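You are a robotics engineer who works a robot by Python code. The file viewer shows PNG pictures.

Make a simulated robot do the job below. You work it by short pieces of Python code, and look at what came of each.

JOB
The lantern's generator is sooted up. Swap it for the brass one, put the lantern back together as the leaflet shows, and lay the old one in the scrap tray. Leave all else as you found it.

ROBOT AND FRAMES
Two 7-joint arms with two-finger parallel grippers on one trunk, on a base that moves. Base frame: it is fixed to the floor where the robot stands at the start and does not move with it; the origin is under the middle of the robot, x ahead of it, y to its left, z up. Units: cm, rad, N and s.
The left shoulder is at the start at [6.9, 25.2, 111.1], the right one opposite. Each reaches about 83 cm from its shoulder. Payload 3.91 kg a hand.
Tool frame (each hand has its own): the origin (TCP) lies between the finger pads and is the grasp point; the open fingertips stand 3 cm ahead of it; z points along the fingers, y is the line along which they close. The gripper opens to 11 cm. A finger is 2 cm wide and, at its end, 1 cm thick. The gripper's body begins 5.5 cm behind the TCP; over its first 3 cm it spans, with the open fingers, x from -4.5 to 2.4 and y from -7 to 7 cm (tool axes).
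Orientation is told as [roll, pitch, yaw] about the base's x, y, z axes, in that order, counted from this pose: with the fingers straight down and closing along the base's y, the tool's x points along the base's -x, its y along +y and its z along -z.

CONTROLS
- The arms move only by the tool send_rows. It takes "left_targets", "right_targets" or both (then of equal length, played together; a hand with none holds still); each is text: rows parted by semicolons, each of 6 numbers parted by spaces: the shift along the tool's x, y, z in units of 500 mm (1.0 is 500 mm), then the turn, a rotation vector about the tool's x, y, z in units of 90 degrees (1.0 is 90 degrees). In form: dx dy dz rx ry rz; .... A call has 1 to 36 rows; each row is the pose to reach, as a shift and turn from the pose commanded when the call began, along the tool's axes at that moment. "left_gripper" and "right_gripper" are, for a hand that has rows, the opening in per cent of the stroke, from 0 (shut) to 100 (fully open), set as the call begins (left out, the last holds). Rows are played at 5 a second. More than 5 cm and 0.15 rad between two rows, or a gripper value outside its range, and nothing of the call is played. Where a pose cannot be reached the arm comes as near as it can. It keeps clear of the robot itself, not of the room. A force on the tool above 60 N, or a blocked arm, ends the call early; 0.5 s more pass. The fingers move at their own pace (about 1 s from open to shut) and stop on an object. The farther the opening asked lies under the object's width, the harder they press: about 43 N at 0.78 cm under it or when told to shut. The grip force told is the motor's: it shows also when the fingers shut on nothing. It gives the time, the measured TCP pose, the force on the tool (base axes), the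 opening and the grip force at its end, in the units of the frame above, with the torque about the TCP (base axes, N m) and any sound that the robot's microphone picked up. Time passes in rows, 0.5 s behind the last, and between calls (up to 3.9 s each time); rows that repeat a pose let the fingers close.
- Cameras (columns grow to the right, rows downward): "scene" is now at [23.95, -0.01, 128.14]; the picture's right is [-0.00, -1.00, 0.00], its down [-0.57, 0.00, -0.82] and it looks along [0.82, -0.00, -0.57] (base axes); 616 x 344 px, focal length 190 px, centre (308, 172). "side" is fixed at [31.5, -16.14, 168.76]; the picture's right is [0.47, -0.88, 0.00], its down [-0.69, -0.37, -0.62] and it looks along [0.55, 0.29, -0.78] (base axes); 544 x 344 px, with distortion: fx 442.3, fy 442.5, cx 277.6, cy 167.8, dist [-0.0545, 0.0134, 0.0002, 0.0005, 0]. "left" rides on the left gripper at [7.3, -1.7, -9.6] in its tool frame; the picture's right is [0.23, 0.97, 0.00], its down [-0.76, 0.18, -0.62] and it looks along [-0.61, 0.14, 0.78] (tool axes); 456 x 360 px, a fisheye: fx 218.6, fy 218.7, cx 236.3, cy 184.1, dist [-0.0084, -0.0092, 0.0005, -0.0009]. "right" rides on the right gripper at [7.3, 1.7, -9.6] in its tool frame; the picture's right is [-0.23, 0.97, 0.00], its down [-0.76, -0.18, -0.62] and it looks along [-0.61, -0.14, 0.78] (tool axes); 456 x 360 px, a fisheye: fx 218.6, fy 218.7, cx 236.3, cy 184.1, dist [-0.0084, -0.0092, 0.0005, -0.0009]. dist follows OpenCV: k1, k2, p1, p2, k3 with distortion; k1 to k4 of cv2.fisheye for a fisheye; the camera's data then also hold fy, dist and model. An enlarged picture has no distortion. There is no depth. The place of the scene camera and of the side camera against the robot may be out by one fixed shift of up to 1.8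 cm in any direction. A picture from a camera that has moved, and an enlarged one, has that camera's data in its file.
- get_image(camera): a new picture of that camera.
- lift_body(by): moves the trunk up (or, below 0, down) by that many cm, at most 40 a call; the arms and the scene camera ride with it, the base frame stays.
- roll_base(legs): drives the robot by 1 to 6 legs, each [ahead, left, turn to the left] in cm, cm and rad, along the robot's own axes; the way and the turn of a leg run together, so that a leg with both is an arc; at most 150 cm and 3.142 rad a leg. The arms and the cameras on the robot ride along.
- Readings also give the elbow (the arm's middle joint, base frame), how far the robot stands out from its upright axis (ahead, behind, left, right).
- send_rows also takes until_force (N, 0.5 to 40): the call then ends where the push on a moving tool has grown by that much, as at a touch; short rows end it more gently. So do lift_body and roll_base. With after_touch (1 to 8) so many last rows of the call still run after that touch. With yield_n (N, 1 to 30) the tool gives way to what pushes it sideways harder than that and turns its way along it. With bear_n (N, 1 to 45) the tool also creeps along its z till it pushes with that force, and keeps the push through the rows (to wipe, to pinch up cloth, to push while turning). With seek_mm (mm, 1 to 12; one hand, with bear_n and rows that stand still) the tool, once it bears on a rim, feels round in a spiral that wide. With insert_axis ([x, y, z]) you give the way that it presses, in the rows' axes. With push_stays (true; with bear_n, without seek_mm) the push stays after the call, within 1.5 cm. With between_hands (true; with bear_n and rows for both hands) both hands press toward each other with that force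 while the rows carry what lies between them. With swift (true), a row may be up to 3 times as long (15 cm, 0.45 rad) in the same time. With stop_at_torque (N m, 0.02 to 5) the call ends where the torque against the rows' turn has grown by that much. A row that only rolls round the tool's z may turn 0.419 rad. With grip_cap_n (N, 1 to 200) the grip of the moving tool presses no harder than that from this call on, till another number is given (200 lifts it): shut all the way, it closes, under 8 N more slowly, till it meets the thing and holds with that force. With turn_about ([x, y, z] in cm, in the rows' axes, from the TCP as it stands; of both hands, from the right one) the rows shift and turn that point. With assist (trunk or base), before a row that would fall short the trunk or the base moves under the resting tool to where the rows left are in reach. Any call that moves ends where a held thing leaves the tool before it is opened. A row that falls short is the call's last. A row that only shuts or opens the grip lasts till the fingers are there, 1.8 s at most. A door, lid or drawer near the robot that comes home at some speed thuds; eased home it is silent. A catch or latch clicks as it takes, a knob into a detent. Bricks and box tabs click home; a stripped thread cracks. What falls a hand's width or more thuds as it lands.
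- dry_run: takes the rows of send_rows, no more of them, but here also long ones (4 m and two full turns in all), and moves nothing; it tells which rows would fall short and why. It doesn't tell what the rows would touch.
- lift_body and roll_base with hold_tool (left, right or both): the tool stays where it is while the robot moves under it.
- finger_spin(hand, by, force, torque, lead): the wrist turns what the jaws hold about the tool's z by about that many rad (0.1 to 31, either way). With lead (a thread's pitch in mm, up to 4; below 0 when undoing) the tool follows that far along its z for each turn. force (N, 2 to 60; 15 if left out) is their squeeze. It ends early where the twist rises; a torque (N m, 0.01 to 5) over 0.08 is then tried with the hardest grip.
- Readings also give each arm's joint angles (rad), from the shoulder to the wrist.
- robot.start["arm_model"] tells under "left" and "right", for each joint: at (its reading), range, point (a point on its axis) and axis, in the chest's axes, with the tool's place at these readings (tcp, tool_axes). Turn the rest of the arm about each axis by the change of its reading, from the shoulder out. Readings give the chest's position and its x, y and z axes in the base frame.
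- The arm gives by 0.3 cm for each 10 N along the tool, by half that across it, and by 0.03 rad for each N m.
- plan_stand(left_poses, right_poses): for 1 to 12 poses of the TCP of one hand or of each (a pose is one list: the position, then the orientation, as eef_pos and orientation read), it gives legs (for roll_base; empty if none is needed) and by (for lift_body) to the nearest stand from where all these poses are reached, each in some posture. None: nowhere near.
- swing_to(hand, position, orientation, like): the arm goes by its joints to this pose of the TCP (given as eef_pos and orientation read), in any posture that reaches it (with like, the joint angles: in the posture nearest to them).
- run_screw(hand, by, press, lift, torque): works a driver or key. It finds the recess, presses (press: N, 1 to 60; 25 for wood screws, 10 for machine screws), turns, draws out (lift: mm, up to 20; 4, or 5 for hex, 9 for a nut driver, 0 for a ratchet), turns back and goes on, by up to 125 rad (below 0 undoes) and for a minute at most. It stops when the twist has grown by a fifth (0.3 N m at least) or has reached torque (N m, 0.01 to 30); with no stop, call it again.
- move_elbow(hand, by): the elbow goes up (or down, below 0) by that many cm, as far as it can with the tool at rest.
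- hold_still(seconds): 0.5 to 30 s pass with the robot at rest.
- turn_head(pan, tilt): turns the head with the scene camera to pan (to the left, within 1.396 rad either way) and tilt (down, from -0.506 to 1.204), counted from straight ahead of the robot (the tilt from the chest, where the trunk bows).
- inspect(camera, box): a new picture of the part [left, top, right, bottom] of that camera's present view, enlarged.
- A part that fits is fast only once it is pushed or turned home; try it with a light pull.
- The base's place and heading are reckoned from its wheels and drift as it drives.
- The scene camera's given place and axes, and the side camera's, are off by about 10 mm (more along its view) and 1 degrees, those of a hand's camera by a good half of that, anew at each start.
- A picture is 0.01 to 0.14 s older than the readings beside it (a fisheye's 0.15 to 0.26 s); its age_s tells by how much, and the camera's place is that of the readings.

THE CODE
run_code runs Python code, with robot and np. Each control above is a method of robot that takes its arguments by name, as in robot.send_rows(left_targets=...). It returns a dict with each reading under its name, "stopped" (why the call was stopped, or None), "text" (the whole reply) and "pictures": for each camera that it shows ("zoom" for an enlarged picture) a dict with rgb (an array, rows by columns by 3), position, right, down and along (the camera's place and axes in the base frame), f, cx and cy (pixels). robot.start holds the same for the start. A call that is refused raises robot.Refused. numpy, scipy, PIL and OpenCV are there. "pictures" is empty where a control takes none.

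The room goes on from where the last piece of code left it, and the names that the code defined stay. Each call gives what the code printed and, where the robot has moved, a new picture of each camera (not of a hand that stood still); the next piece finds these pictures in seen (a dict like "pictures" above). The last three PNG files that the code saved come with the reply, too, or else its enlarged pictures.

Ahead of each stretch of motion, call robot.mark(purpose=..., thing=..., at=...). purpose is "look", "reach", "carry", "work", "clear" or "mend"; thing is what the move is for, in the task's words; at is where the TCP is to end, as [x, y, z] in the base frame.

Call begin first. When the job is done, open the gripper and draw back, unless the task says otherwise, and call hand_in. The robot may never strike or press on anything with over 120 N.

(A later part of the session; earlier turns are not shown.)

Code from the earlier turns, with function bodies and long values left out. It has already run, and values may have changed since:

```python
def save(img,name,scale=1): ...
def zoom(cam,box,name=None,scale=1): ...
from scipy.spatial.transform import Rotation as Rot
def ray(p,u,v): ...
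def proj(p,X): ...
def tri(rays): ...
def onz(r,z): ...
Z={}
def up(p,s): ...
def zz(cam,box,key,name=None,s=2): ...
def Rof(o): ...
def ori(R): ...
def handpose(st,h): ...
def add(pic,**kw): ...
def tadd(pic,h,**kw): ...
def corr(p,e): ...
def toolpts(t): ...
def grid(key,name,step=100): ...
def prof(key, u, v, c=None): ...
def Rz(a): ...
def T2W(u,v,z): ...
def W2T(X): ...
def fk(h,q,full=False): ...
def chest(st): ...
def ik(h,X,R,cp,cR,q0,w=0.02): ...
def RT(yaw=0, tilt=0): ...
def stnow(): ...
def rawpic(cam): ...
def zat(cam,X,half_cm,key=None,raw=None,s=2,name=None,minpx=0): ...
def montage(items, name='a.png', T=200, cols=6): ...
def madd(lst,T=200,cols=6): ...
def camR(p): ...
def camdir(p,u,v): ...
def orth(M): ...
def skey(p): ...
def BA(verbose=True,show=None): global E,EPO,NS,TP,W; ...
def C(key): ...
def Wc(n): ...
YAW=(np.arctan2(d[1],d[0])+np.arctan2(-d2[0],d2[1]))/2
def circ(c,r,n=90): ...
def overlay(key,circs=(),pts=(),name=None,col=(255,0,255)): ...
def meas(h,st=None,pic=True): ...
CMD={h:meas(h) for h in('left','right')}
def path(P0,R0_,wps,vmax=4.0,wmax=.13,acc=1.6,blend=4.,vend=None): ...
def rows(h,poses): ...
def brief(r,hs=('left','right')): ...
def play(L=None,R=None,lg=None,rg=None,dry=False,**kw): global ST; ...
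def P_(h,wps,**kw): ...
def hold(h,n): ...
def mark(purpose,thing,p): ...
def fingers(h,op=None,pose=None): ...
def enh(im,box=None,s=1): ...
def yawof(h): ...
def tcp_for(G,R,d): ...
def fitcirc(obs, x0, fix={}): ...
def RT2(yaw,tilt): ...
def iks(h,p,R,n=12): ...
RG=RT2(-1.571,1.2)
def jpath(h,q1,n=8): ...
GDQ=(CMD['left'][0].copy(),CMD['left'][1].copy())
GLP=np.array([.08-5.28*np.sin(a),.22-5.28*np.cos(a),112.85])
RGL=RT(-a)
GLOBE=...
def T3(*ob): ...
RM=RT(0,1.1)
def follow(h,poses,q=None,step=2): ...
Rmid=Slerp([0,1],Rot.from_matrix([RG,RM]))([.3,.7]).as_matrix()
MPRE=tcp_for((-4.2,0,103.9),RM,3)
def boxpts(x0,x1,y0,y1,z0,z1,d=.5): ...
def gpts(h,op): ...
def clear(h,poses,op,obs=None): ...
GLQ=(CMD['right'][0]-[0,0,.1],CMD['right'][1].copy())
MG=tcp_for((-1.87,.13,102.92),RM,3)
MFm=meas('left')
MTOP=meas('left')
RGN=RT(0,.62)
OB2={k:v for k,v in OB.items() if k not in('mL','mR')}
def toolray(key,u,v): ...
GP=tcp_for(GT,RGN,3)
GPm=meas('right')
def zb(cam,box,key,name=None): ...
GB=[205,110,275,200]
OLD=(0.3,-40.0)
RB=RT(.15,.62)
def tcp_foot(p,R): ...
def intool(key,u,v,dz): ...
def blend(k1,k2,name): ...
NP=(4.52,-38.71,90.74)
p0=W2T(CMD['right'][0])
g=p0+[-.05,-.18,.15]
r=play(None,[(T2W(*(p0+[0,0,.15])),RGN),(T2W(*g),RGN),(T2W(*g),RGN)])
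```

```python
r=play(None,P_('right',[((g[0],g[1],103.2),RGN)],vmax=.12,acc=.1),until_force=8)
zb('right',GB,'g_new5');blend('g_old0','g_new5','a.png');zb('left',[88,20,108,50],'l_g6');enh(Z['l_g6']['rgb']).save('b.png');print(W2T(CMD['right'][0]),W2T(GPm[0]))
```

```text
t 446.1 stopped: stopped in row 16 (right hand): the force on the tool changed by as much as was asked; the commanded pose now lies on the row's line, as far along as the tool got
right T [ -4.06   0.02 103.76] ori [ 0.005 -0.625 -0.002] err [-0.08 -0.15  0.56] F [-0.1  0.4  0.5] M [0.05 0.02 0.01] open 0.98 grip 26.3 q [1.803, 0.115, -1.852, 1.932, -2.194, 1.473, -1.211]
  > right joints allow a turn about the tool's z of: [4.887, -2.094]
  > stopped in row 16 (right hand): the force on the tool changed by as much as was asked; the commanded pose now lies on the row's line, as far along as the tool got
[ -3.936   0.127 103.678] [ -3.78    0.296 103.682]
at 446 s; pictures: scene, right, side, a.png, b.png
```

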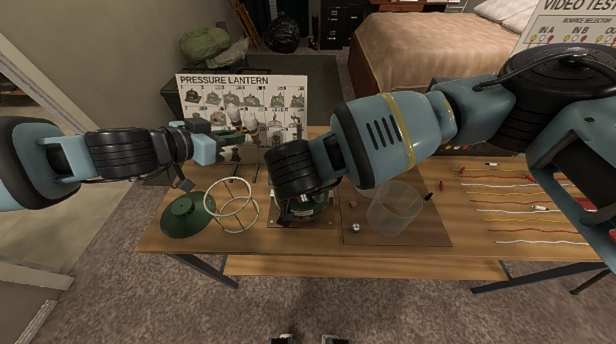

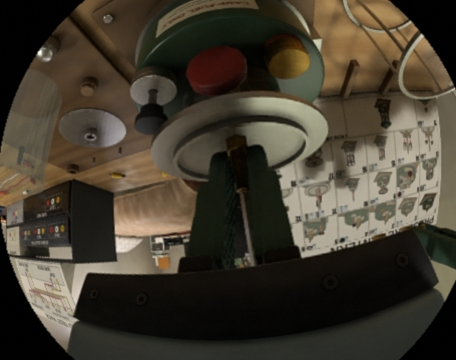

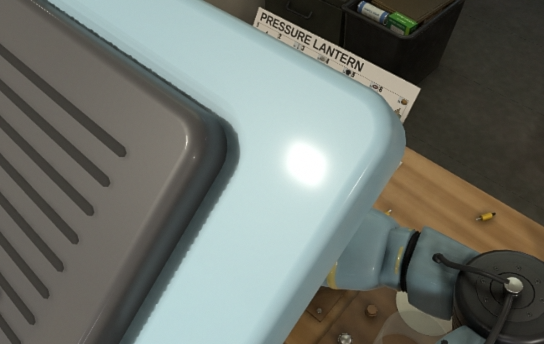

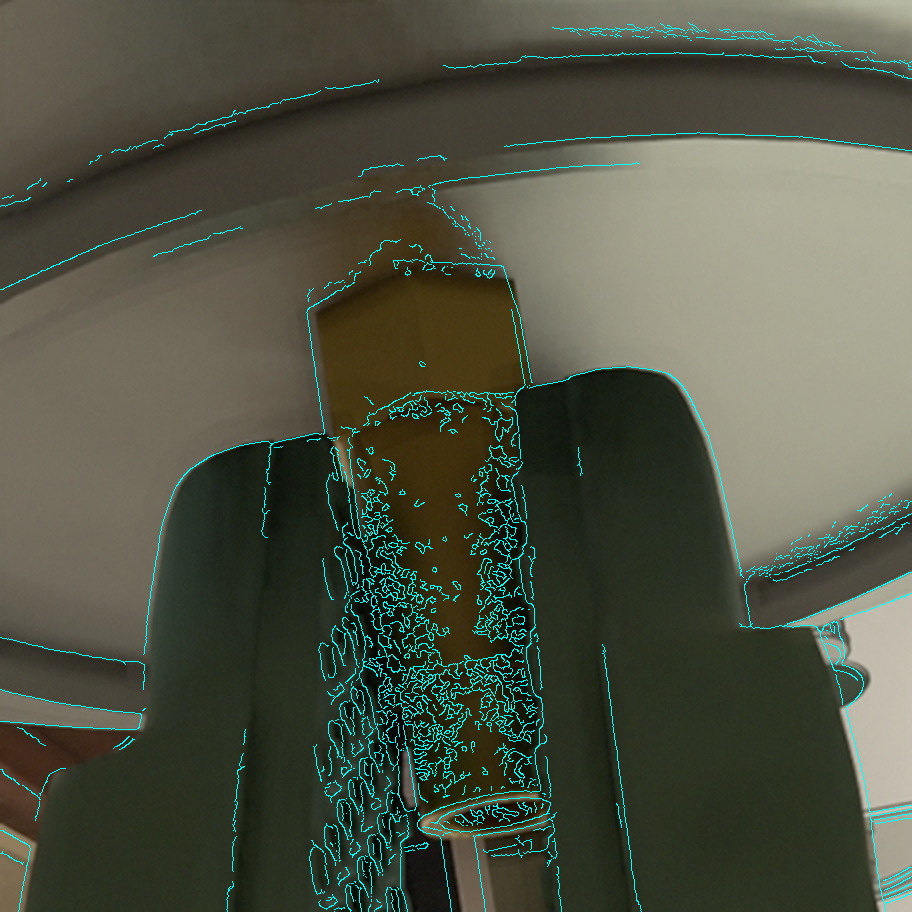

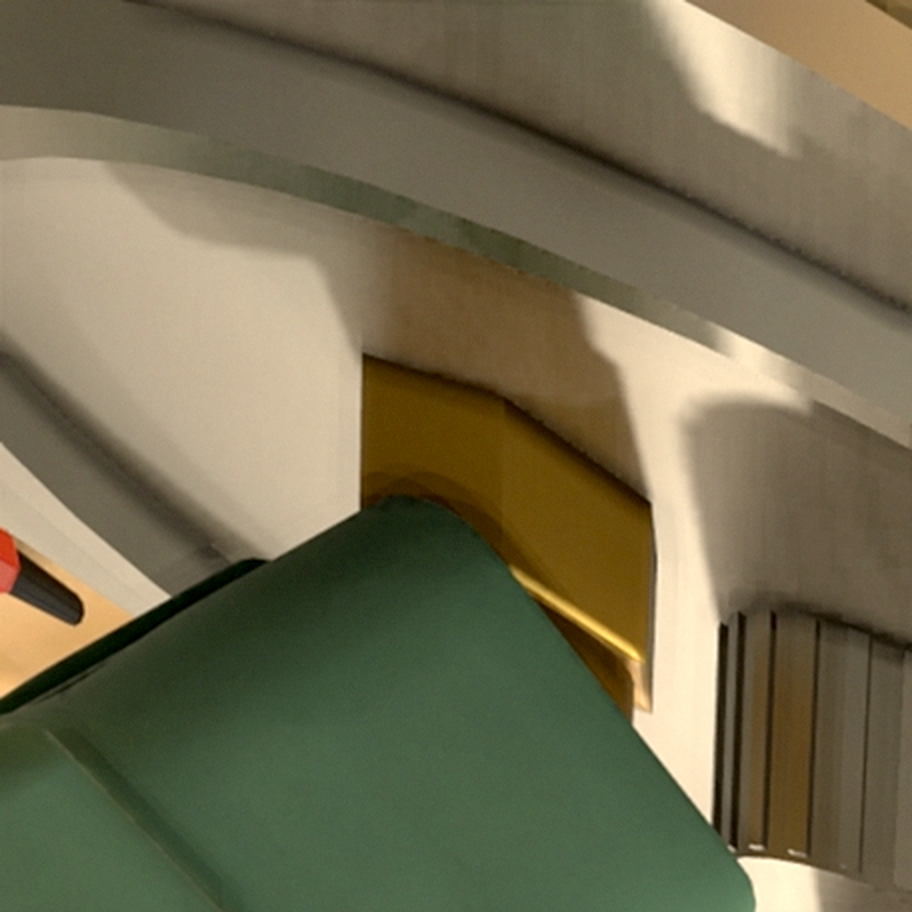

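```python
p0=W2T(CMD['right'][0])
ROBS=RT(.45,.55)
mark('clear',"brass generator",(-3,-19,114))
R_=hold('right',3)+P_('right',[((p0[0]-2.2,p0[1],p0[2]+3.5),RGN,1.2),((-7,-8,110),RT(.1,.6),4),((-3,-19,114),ROBS)],vmax=3,acc=1)
OB2['gen']=(-2.4,0,.7,99,103.3);clear('right',R_[4:],2.6,OB2)
r=play(None,R_,rg=24)
KS=zat('scene',T2W(-1,0,102),4,name='a.png');zb('left',[68,15,122,80],'l_g7','c.png')
mark('carry',"lantern's burner manifold (back over the rod onto the tubes)",MG)
MT=(MG[0],MG[1],MG[2]+16.2)
L_=P_('left',[(tcp_for((1,8,120.2),RT(-.3,1.1),3),RT(-.3,1.1),4),((MT[0],MT[1]+1,MT[2]+.5),RM,1),(MT,RM)],vmax=2,wmax=.07,acc=.6)
d=play(L_,None,dry=True)
if 'every row' in d['text']: r=play(L_,None)
zb('left',[185,60,305,200],'m_l3');blend('m_l2','m_l3','b.png');print(W2T(meas('left')[0]),W2T(MTOP[0]))
```

```text
{'F-rod': 2.3, 'F-plate': 2.5, 'F-gen': 0.7}
t 449.6 stopped: None
right T [ -2.94 -18.99 113.98] ori [-0.001 -0.548  0.458] err [ 0.06  0.01 -0.02] F [ 0.3 -0.3 -0.6] M [0.04 0.01 0.02] open 2.59 grip 0.1 q [2.004, 0.892, -1.74, 2.241, -1.843, 1.173, -2.159]
  > right joints allow a turn about the tool's z of: [5.236, -0.873]
15 every row is in reach
t 452.9 stopped: None
left T [ -4.33  -0.08 120.44] ori [ 0.007 -1.101 -0.009] err [ 0.22 -0.21 -0.04] F [-0.2  0.3 -0.3] M [ 0.01  0.1  -0.01] open 1.54 grip 43.6 q [2.082, 0.297, -1.758, 2.281, -2.358, 1.735, -1.162]
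  > left joints allow a turn about the tool's z of: [2.269, -4.538]
[ -4.326  -0.007 120.446] [ -4.487  -0.005 120.475]
at 453 s; pictures: scene, right, left, side, a.png, c.png, b.png
```

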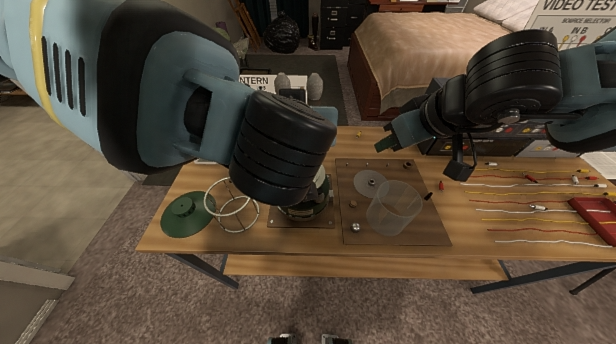

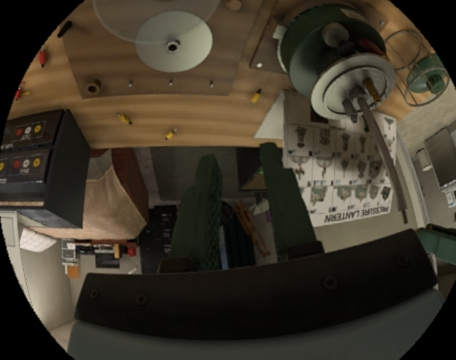

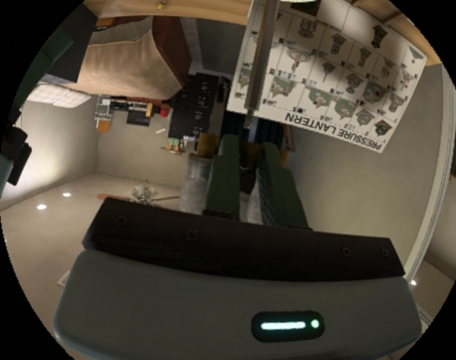

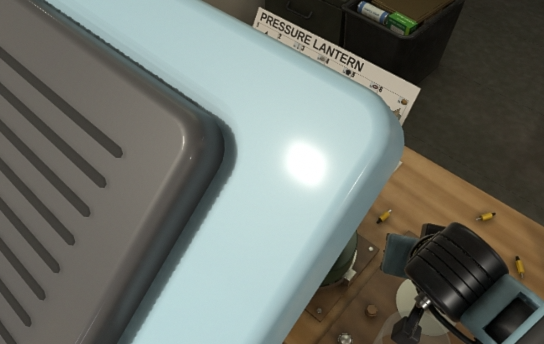

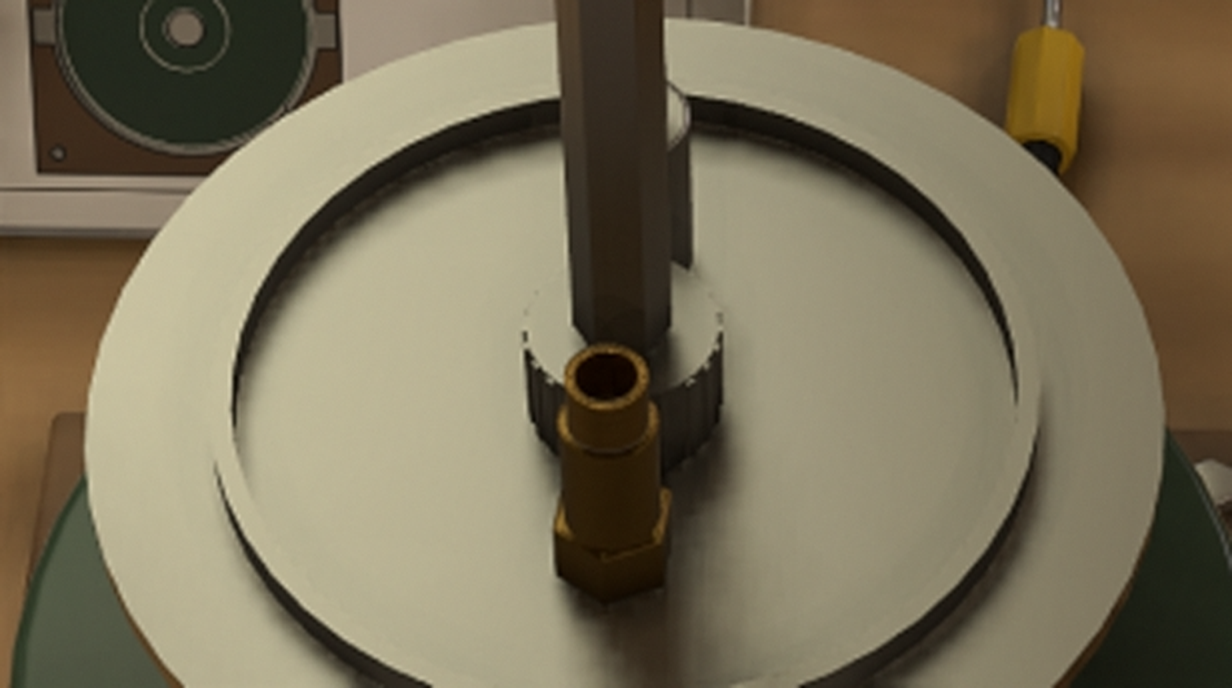

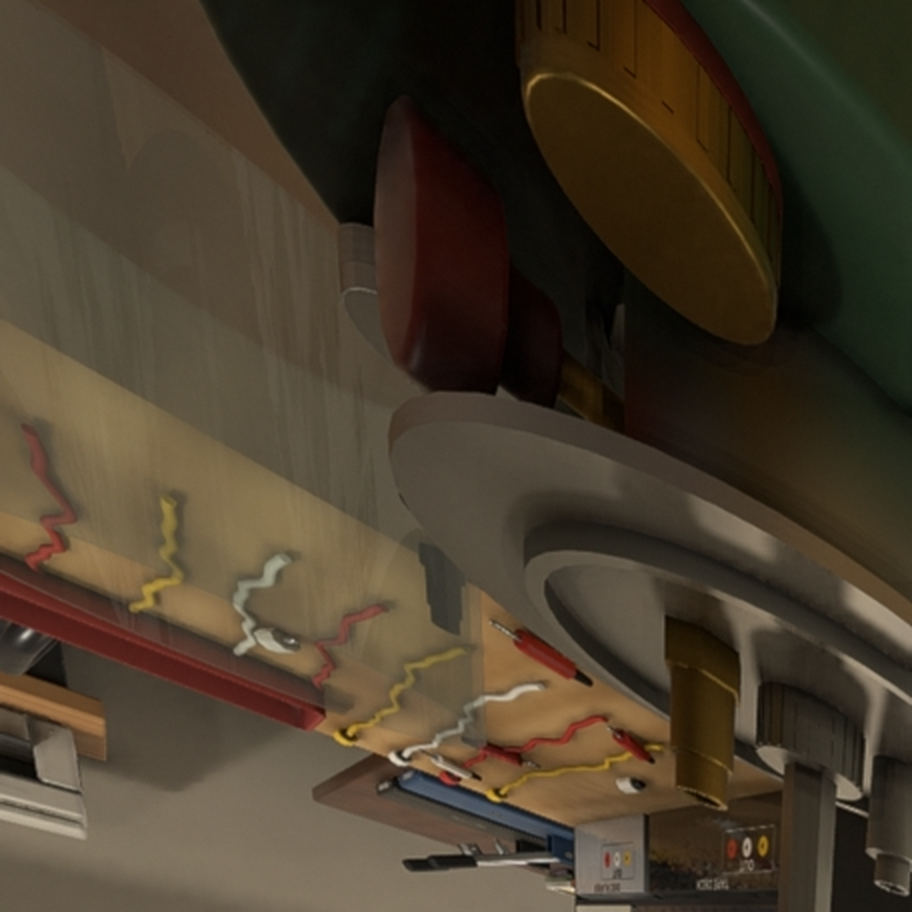

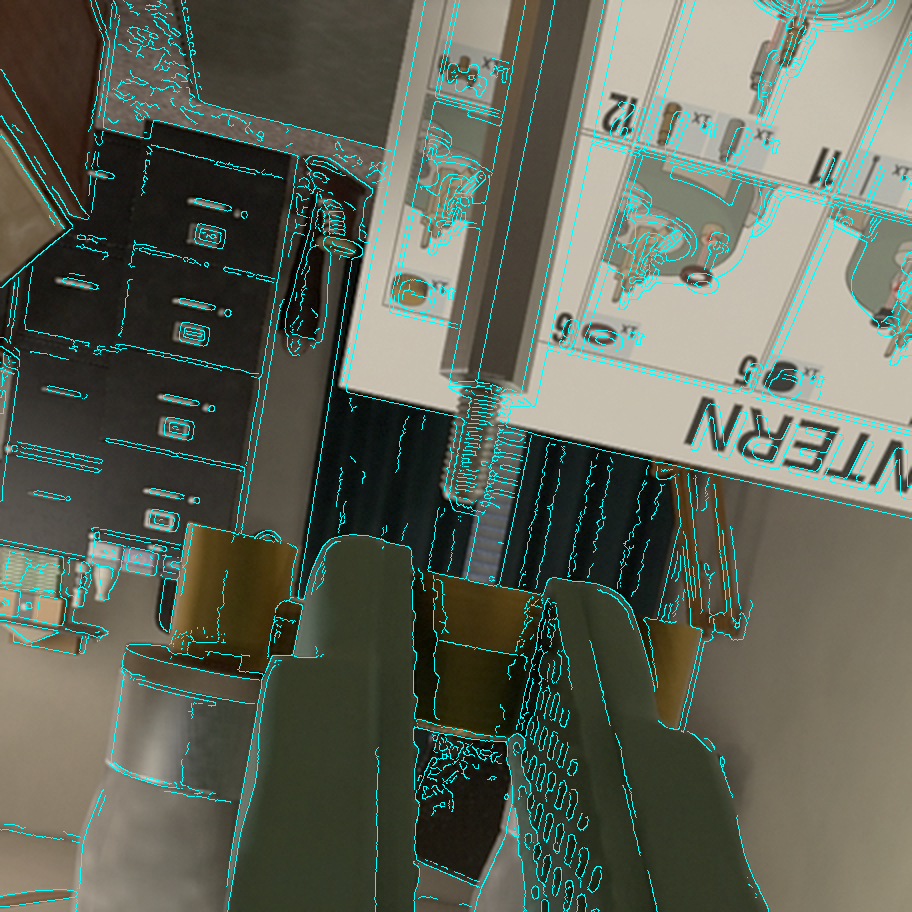

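```python
g=(MG[0]-.12,MG[1]-.08)
L_=P_('left',[((*g,MT[2]-.5),RM,.2),((*g,MT[2]-5),RM),((MG[0]-.03,MG[1]-.03,MG[2]+1.4),RM)],vmax=.5,acc=.2);print(len(L_))
r=play(L_,None,until_force=4)
zb('left',[185,60,305,200],'m_l4');blend('m_l1','m_l4','b.png');print(W2T(meas('left')[0]))
KR=zat('right',T2W(0,0,103),4.5,name='c.png');KS=zat('scene',T2W(-1,0,104),5.5,name='a.png')
```

```text
32
t 459.6 stopped: None
left T [ -4.54   0.07 105.67] ori [ 0.01  -1.097 -0.01 ] err [ 0.04 -0.03 -0.01] F [ 0.4 -0.4 -0.6] M [-0.01  0.06  0.01] open 1.54 grip 42.2 q [1.873, 0.173, -2.101, 2.225, -2.683, 1.721, -0.913]
  > left joints allow a turn about the tool's z of: [1.745, -4.189]
[ -4.488   0.106 105.645]
at 460 s; pictures: scene, left, side, b.png, c.png, a.png
```

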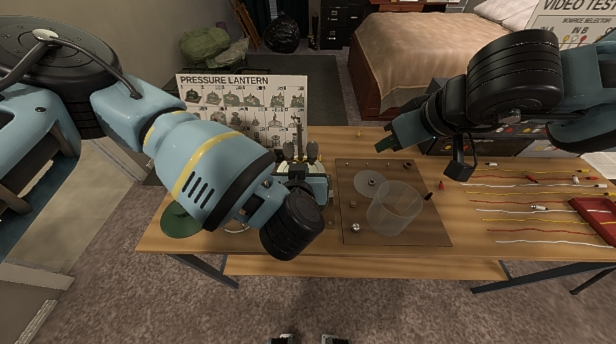

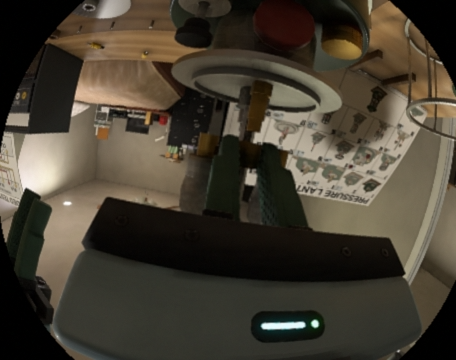

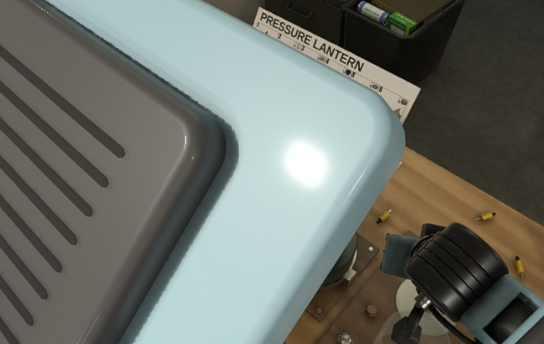

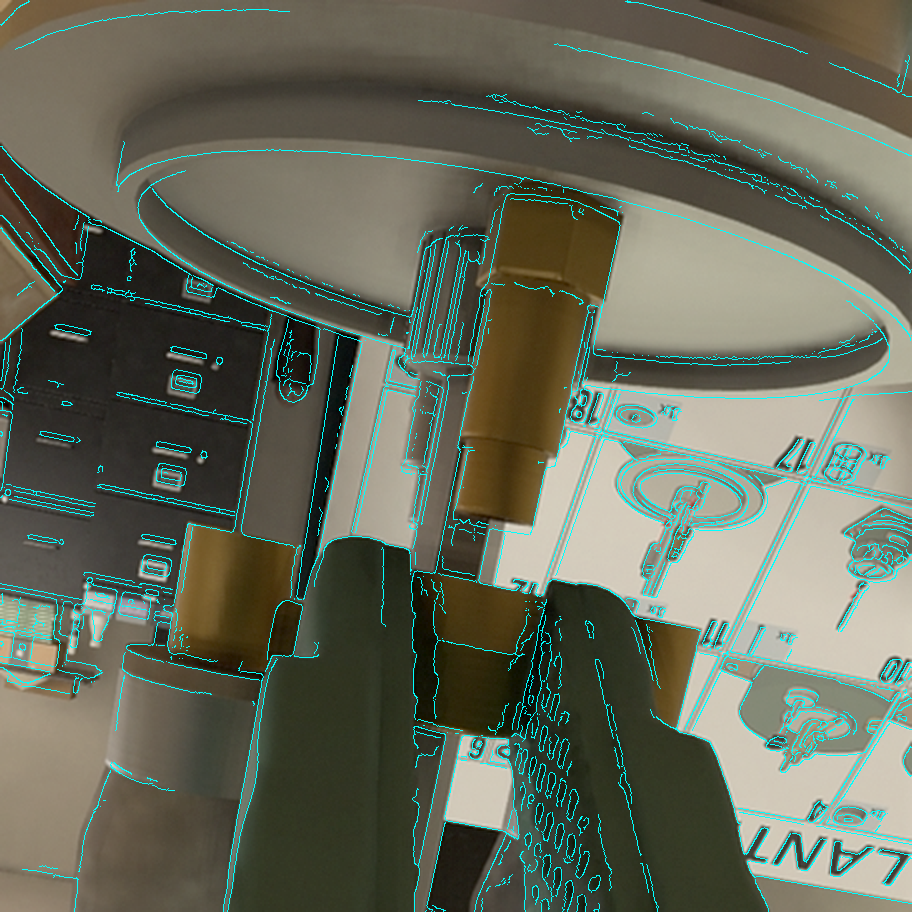

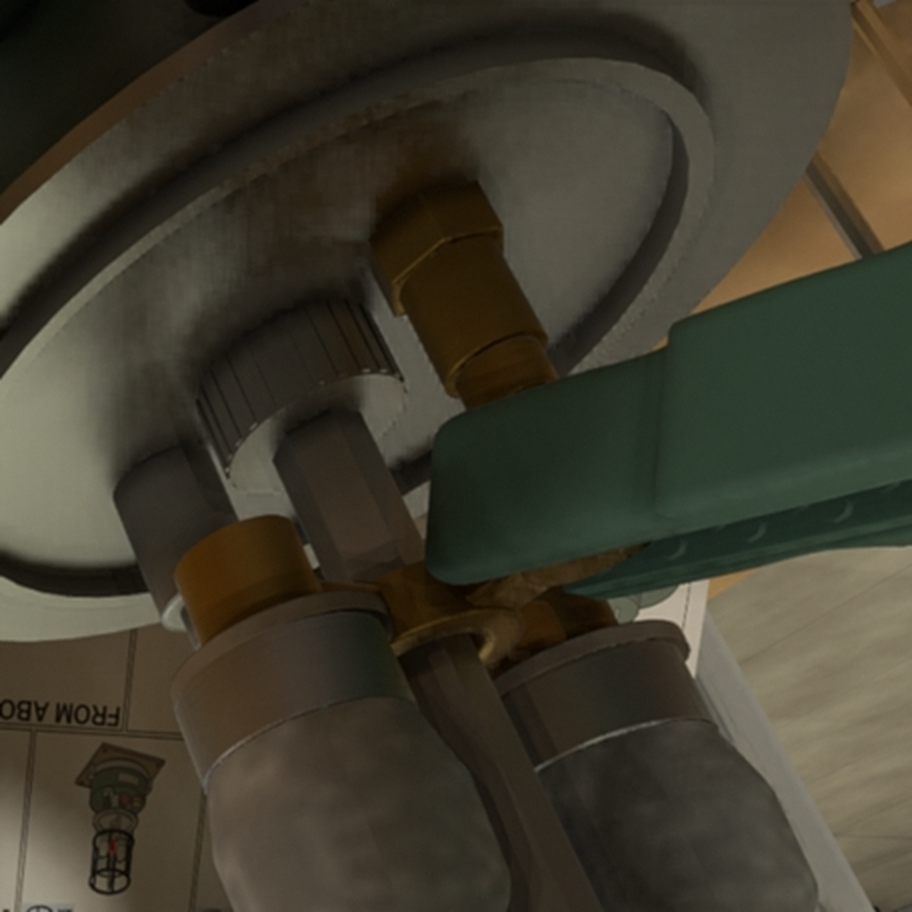

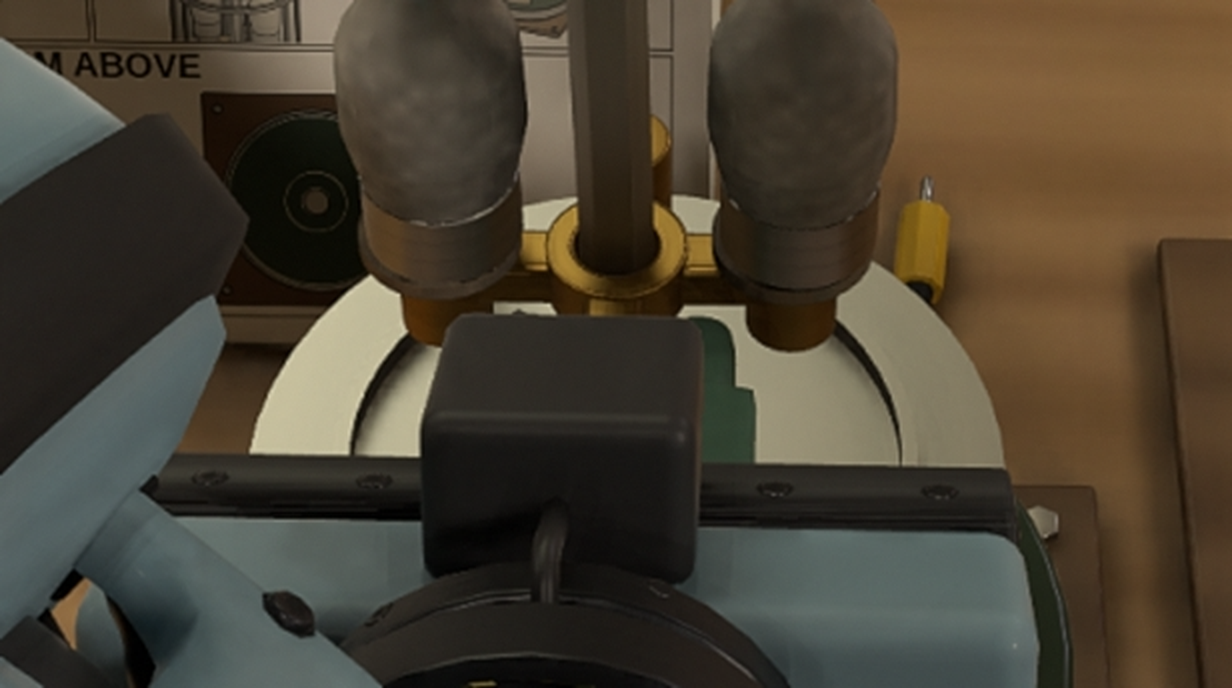

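```python
RM2=Rz(YAW)@Rot.from_rotvec([-.008,0,0]).as_matrix()@Rz(-YAW)@RM
g=(MG[0]+.04,MG[1]-.04)
r=play(P_('left',[((*g,MG[2]+1.2),RM2,.05),((*g,MG[2]-.45),RM2)],vmax=.12,acc=.1),None,until_force=8)
zb('left',[185,60,305,200],'m_l5');blend('m_l0','m_l5','b.png');print(W2T(meas('left')[0]),W2T(MFm[0]))
KS=zat('scene',T2W(-1,0,104),5.5);blend('z146',KS,'a.png')
```

```text
t 463.4 stopped: stopped in row 16 (left hand): the force on the tool changed by as much as was asked; the commanded pose now lies on the row's line, as far along as the tool got
left T [ -4.4    0.   104.43] ori [-0.009 -1.105  0.009] err [ 0.11 -0.09  0.6 ] F [0.1 0.  1. ] M [ 0.   -0.01  0.03] open 1.54 grip 43.4 q [1.845, 0.162, -2.129, 2.206, -2.723, 1.719, -0.892]
  > left joints allow a turn about the tool's z of: [1.745, -4.014]
  > stopped in row 16 (left hand): the force on the tool changed by as much as was asked; the commanded pose now lies on the row's line, as far along as the tool got
[ -4.415   0.038 104.384] [ -4.465   0.086 104.344]
at 463 s; pictures: scene, left, side, b.png, a.png
```

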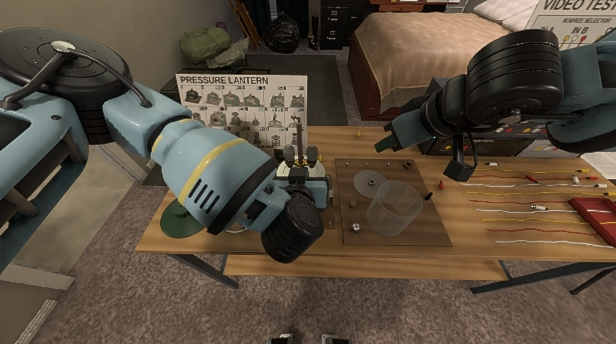

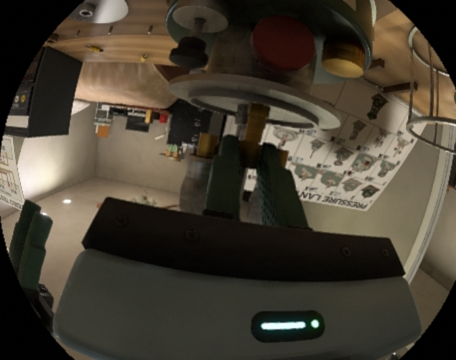

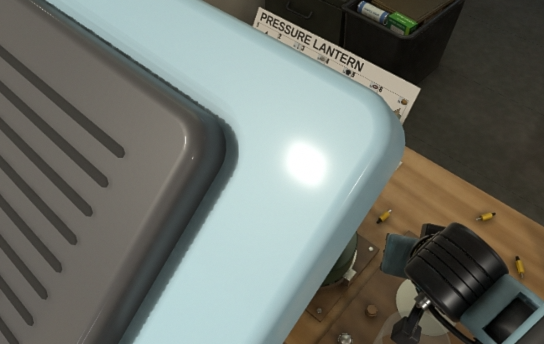

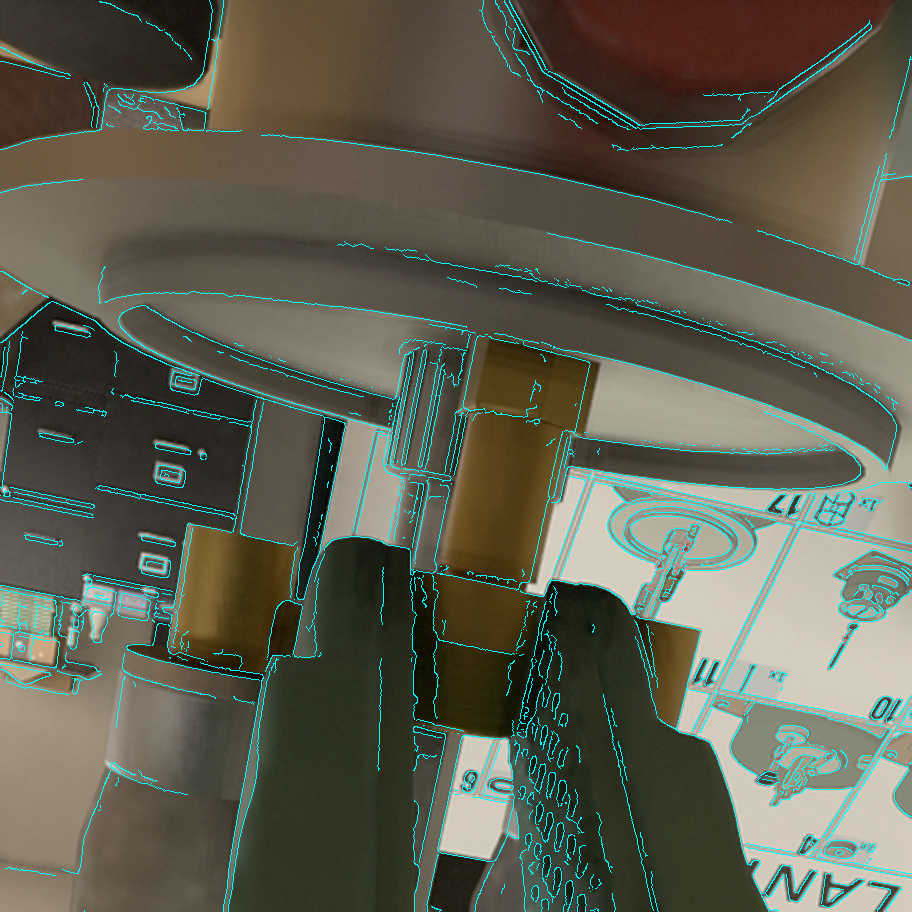

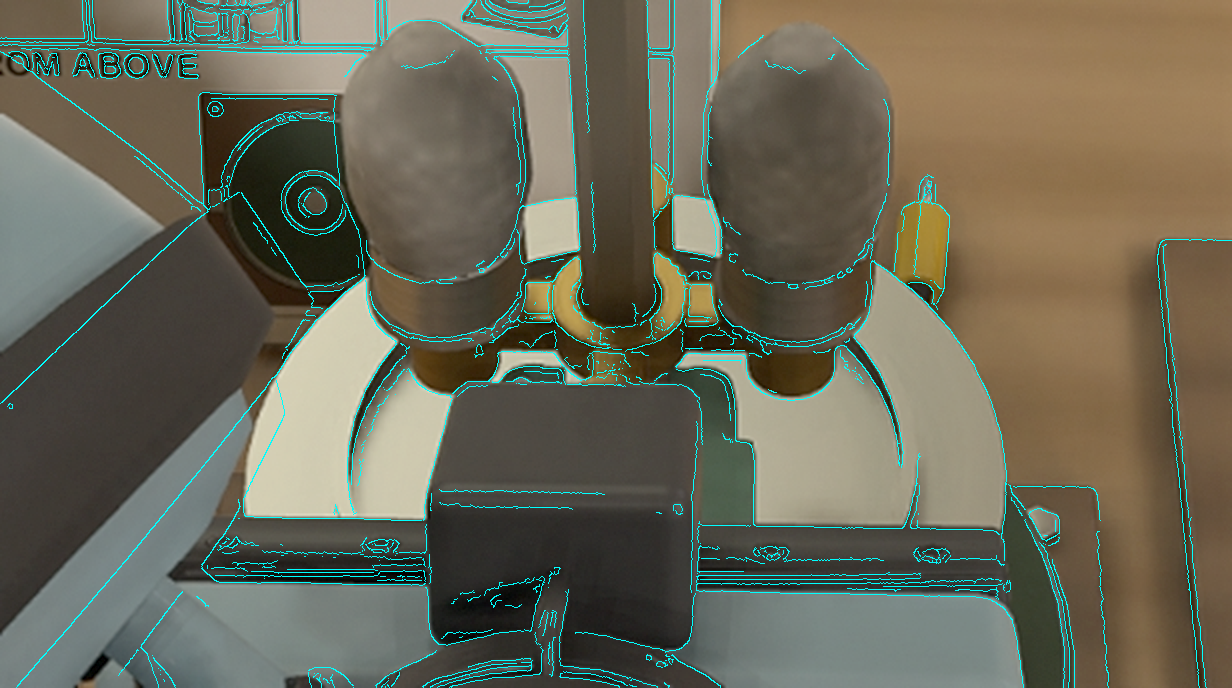

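```python
mark('reach',"lantern's glass globe",W2T(GLQ[0]))
gq=W2T(GLQ[0]);dq=W2T(GDQ[0])
L_=hold('left',3)+P_('left',[(MPRE,RM,1),((-9,5,108.5),Rmid[1],4),((-6,19,108),Rmid[0],6),((dq[0]-1,dq[1]+7,dq[2]+9),RG)],vmax=3.3,wmax=.135,acc=1.0)
R_=P_('right',[((gq[0],gq[1],107),RGL,3),((gq[0],gq[1],gq[2]+2.2),RGL)],vmax=2.5,acc=1)
d=play(L_,R_,dry=True)
if 'every row' in d['text']: r=play(L_,R_,lg=21,rg=17)
KL=zat('left',T2W(0,0,104),6);blend('z142',KL,'a.png')
KS=zat('scene',T2W(0,0,103),5.5);blend('z141',KS,'b.png')
KR=zat('right',T2W(gq[0]+1,gq[1]+1,98.7),4);overlay(KR,[(*GLOBE,98.65,5.42)],fingers('right'),'c.png');print(KR)
```

```text
26 every row is in reach
t 469.0 stopped: None
left T [ -6.66  31.1  103.92] ori [0.019 1.199 1.588] err [-0.01  0.06 -0.05] F [ 0.5 -0.3  0.7] M [-0.    0.01  0.  ] open 2.3 grip 0.1 q [1.375, 1.347, -1.607, 1.611, -0.365, 1.196, -1.824]
right T [-10.31 -28.56 102.35] ori [-0.001  0.    -0.794] err [ 0.12 -0.12  0.09] F [ 0.7  0.2 -1.3] M [ 0.01  0.   -0.02] open 1.87 grip 0.1 q [1.85, 1.021, -1.871, 2.204, -1.623, 1.379, -1.166]
  > left joints allow a turn about the tool's z of: [1.222, -5.061]
  > right joints allow a turn about the tool's z of: [4.189, -1.745]
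z164
at 469 s; pictures: scene, right, left, side, a.png, b.png, c.png
```

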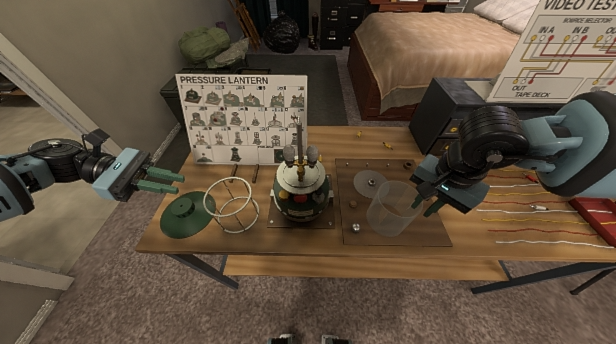

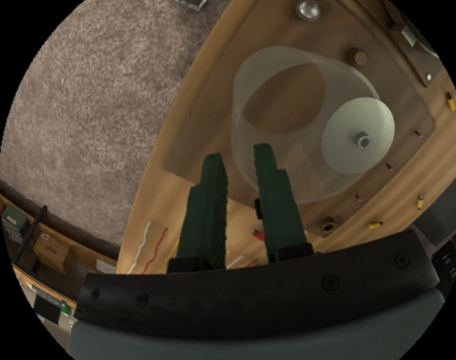

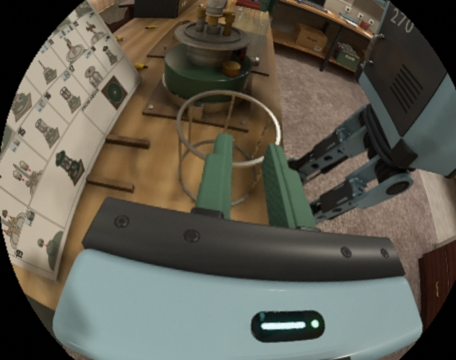

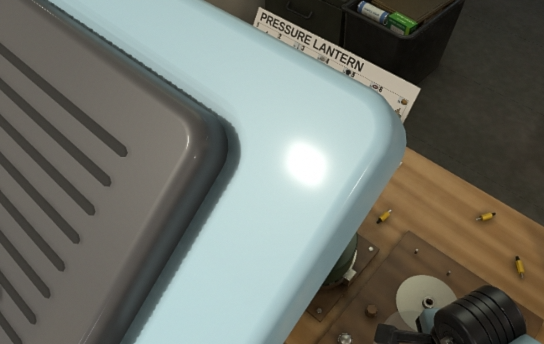

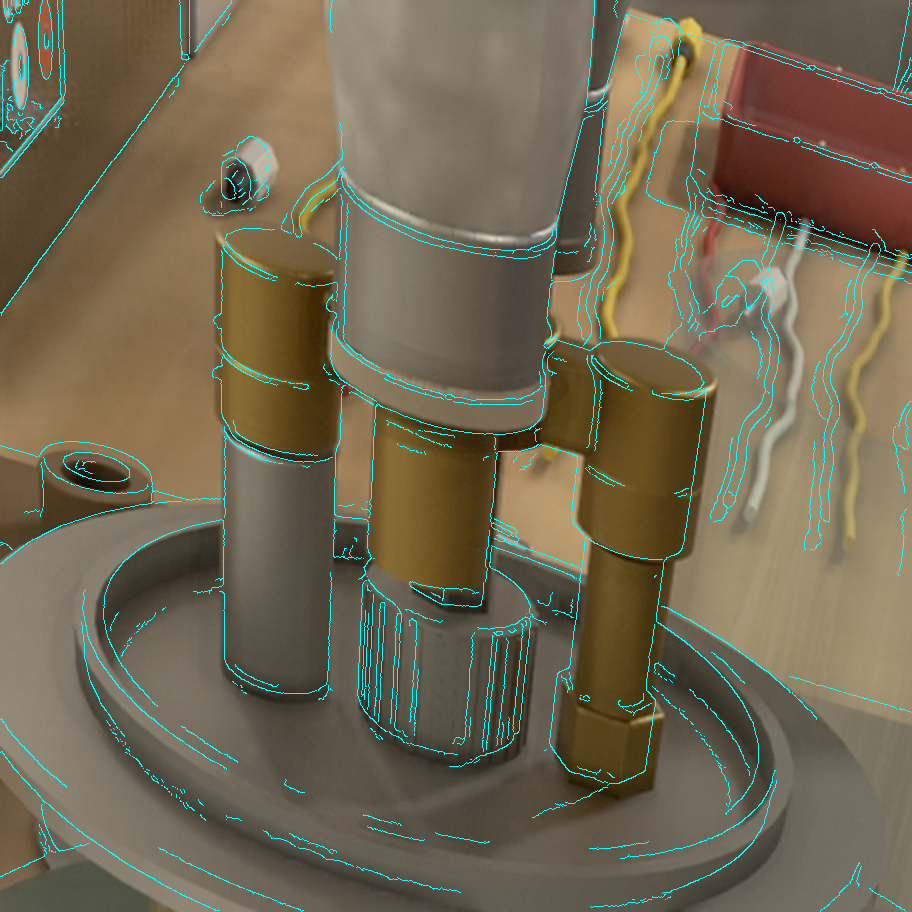

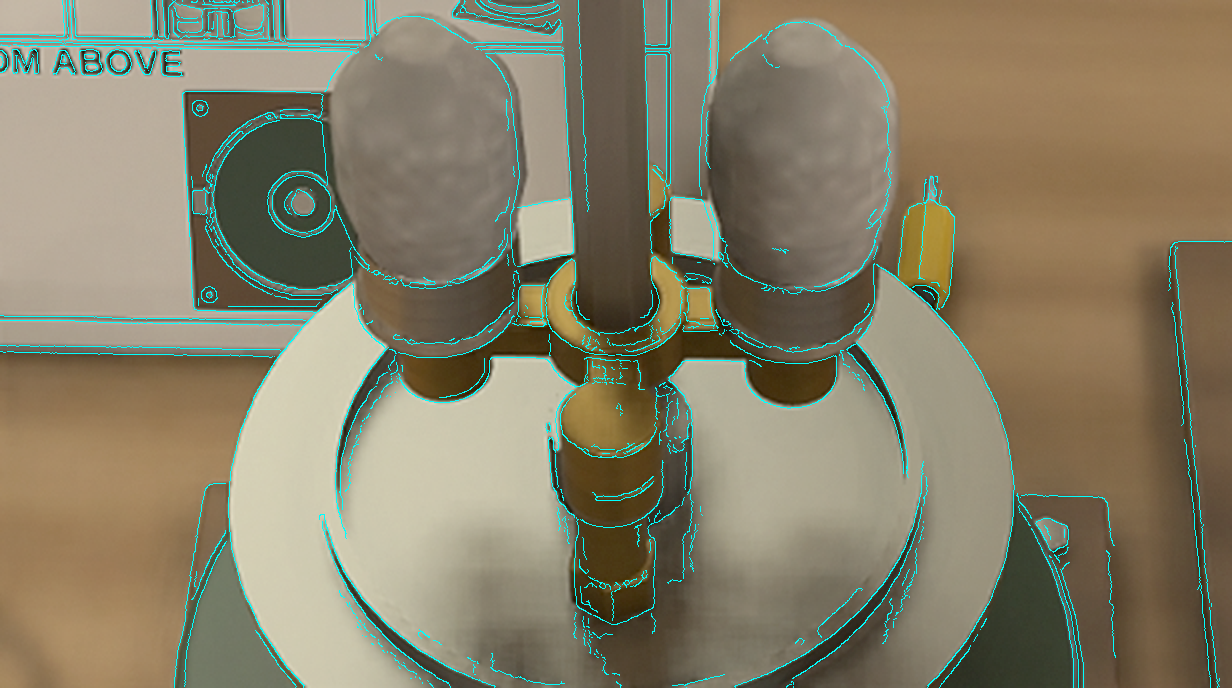

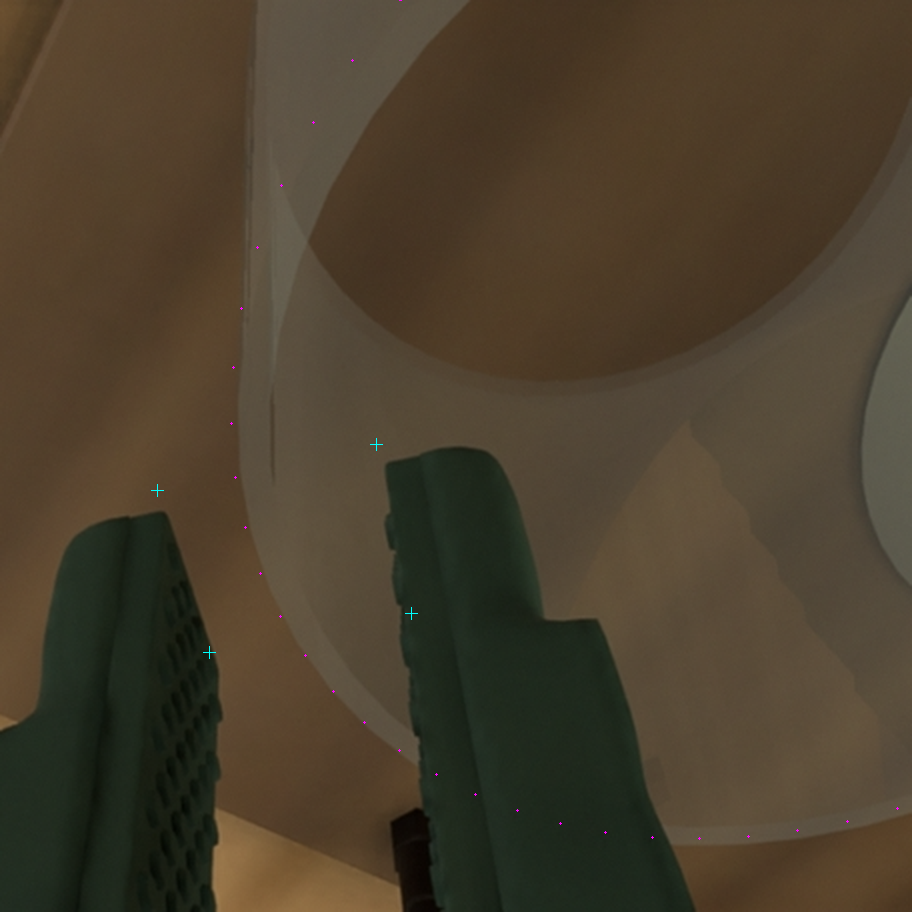

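```python
g=(gq[0]-.2,gq[1]-.1)
r=play(None,P_('right',[((*g,gq[2]+1.6),RGL,.2),((*g,gq[2]),RGL)],vmax=.5,acc=.3),until_force=4)
r=play(None,hold('right',4),rg=0,grip_cap_n=40)
mark('carry',"lantern's glass globe (over the mantles onto the plate)",GLP)
R_=P_('right',[((*g,118),RGL,5),((g[0]+2,g[1]+6,132),RGL,5),((GLP[0],GLP[1],133.3),RGL,1.2),((GLP[0],GLP[1],124.6),RGL)],vmax=3,acc=.8,vend=.6)
d=play(None,R_,dry=True)
if 'every row' in d['text']: r=play(None,R_)
KS=zat('scene',T2W(0,0,111),9);overlay(KS,[(0,0,111.3,5.42)],[],'a.png');print(KS)
KR=zat('right',T2W(0,0,108),8);overlay(KR,[(0,0,111.3,5.42)],[],'b.png');print(KR)
```

```text
t 470.5 stopped: None
right T [-10.47 -28.55 100.05] ori [-0.003  0.    -0.794] err [ 0.17 -0.02 -0.01] F [-1.2 -0.5  0.3] M [ 0.01  0.03 -0.02] open 1.87 grip 0.1 q [1.801, 1.016, -1.892, 2.197, -1.681, 1.344, -1.157]
  > right joints allow a turn about the tool's z of: [4.189, -1.745]
t 471.7 stopped: None
right T [-10.48 -28.56 100.05] ori [-0.001  0.    -0.794] err [ 0.16 -0.02 -0.01] F [-0.5 -0.1 -0.2] M [-0.04  0.    0.02] open 0.26 grip 42.9 q [1.801, 1.016, -1.892, 2.199, -1.681, 1.342, -1.157]
  > right joints allow a turn about the tool's z of: [4.189, -1.745]
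25 every row is in reach
t 477.0 stopped: None
right T [ -3.6   -3.55 124.55] ori [-0.009  0.004 -0.797] err [ 0.1  -0.09 -0.05] F [ 0.4  0.8 -2.2] M [-0.09  0.08 -0.03] open 0.23 grip 43.0 q [2.168, 0.199, -1.637, 1.484, -1.119, 1.642, -1.059]
  > right joints allow a turn about the tool's z of: [4.189, -1.92]
z165
z166
at 477 s; pictures: scene, right, side, a.png, b.png
```

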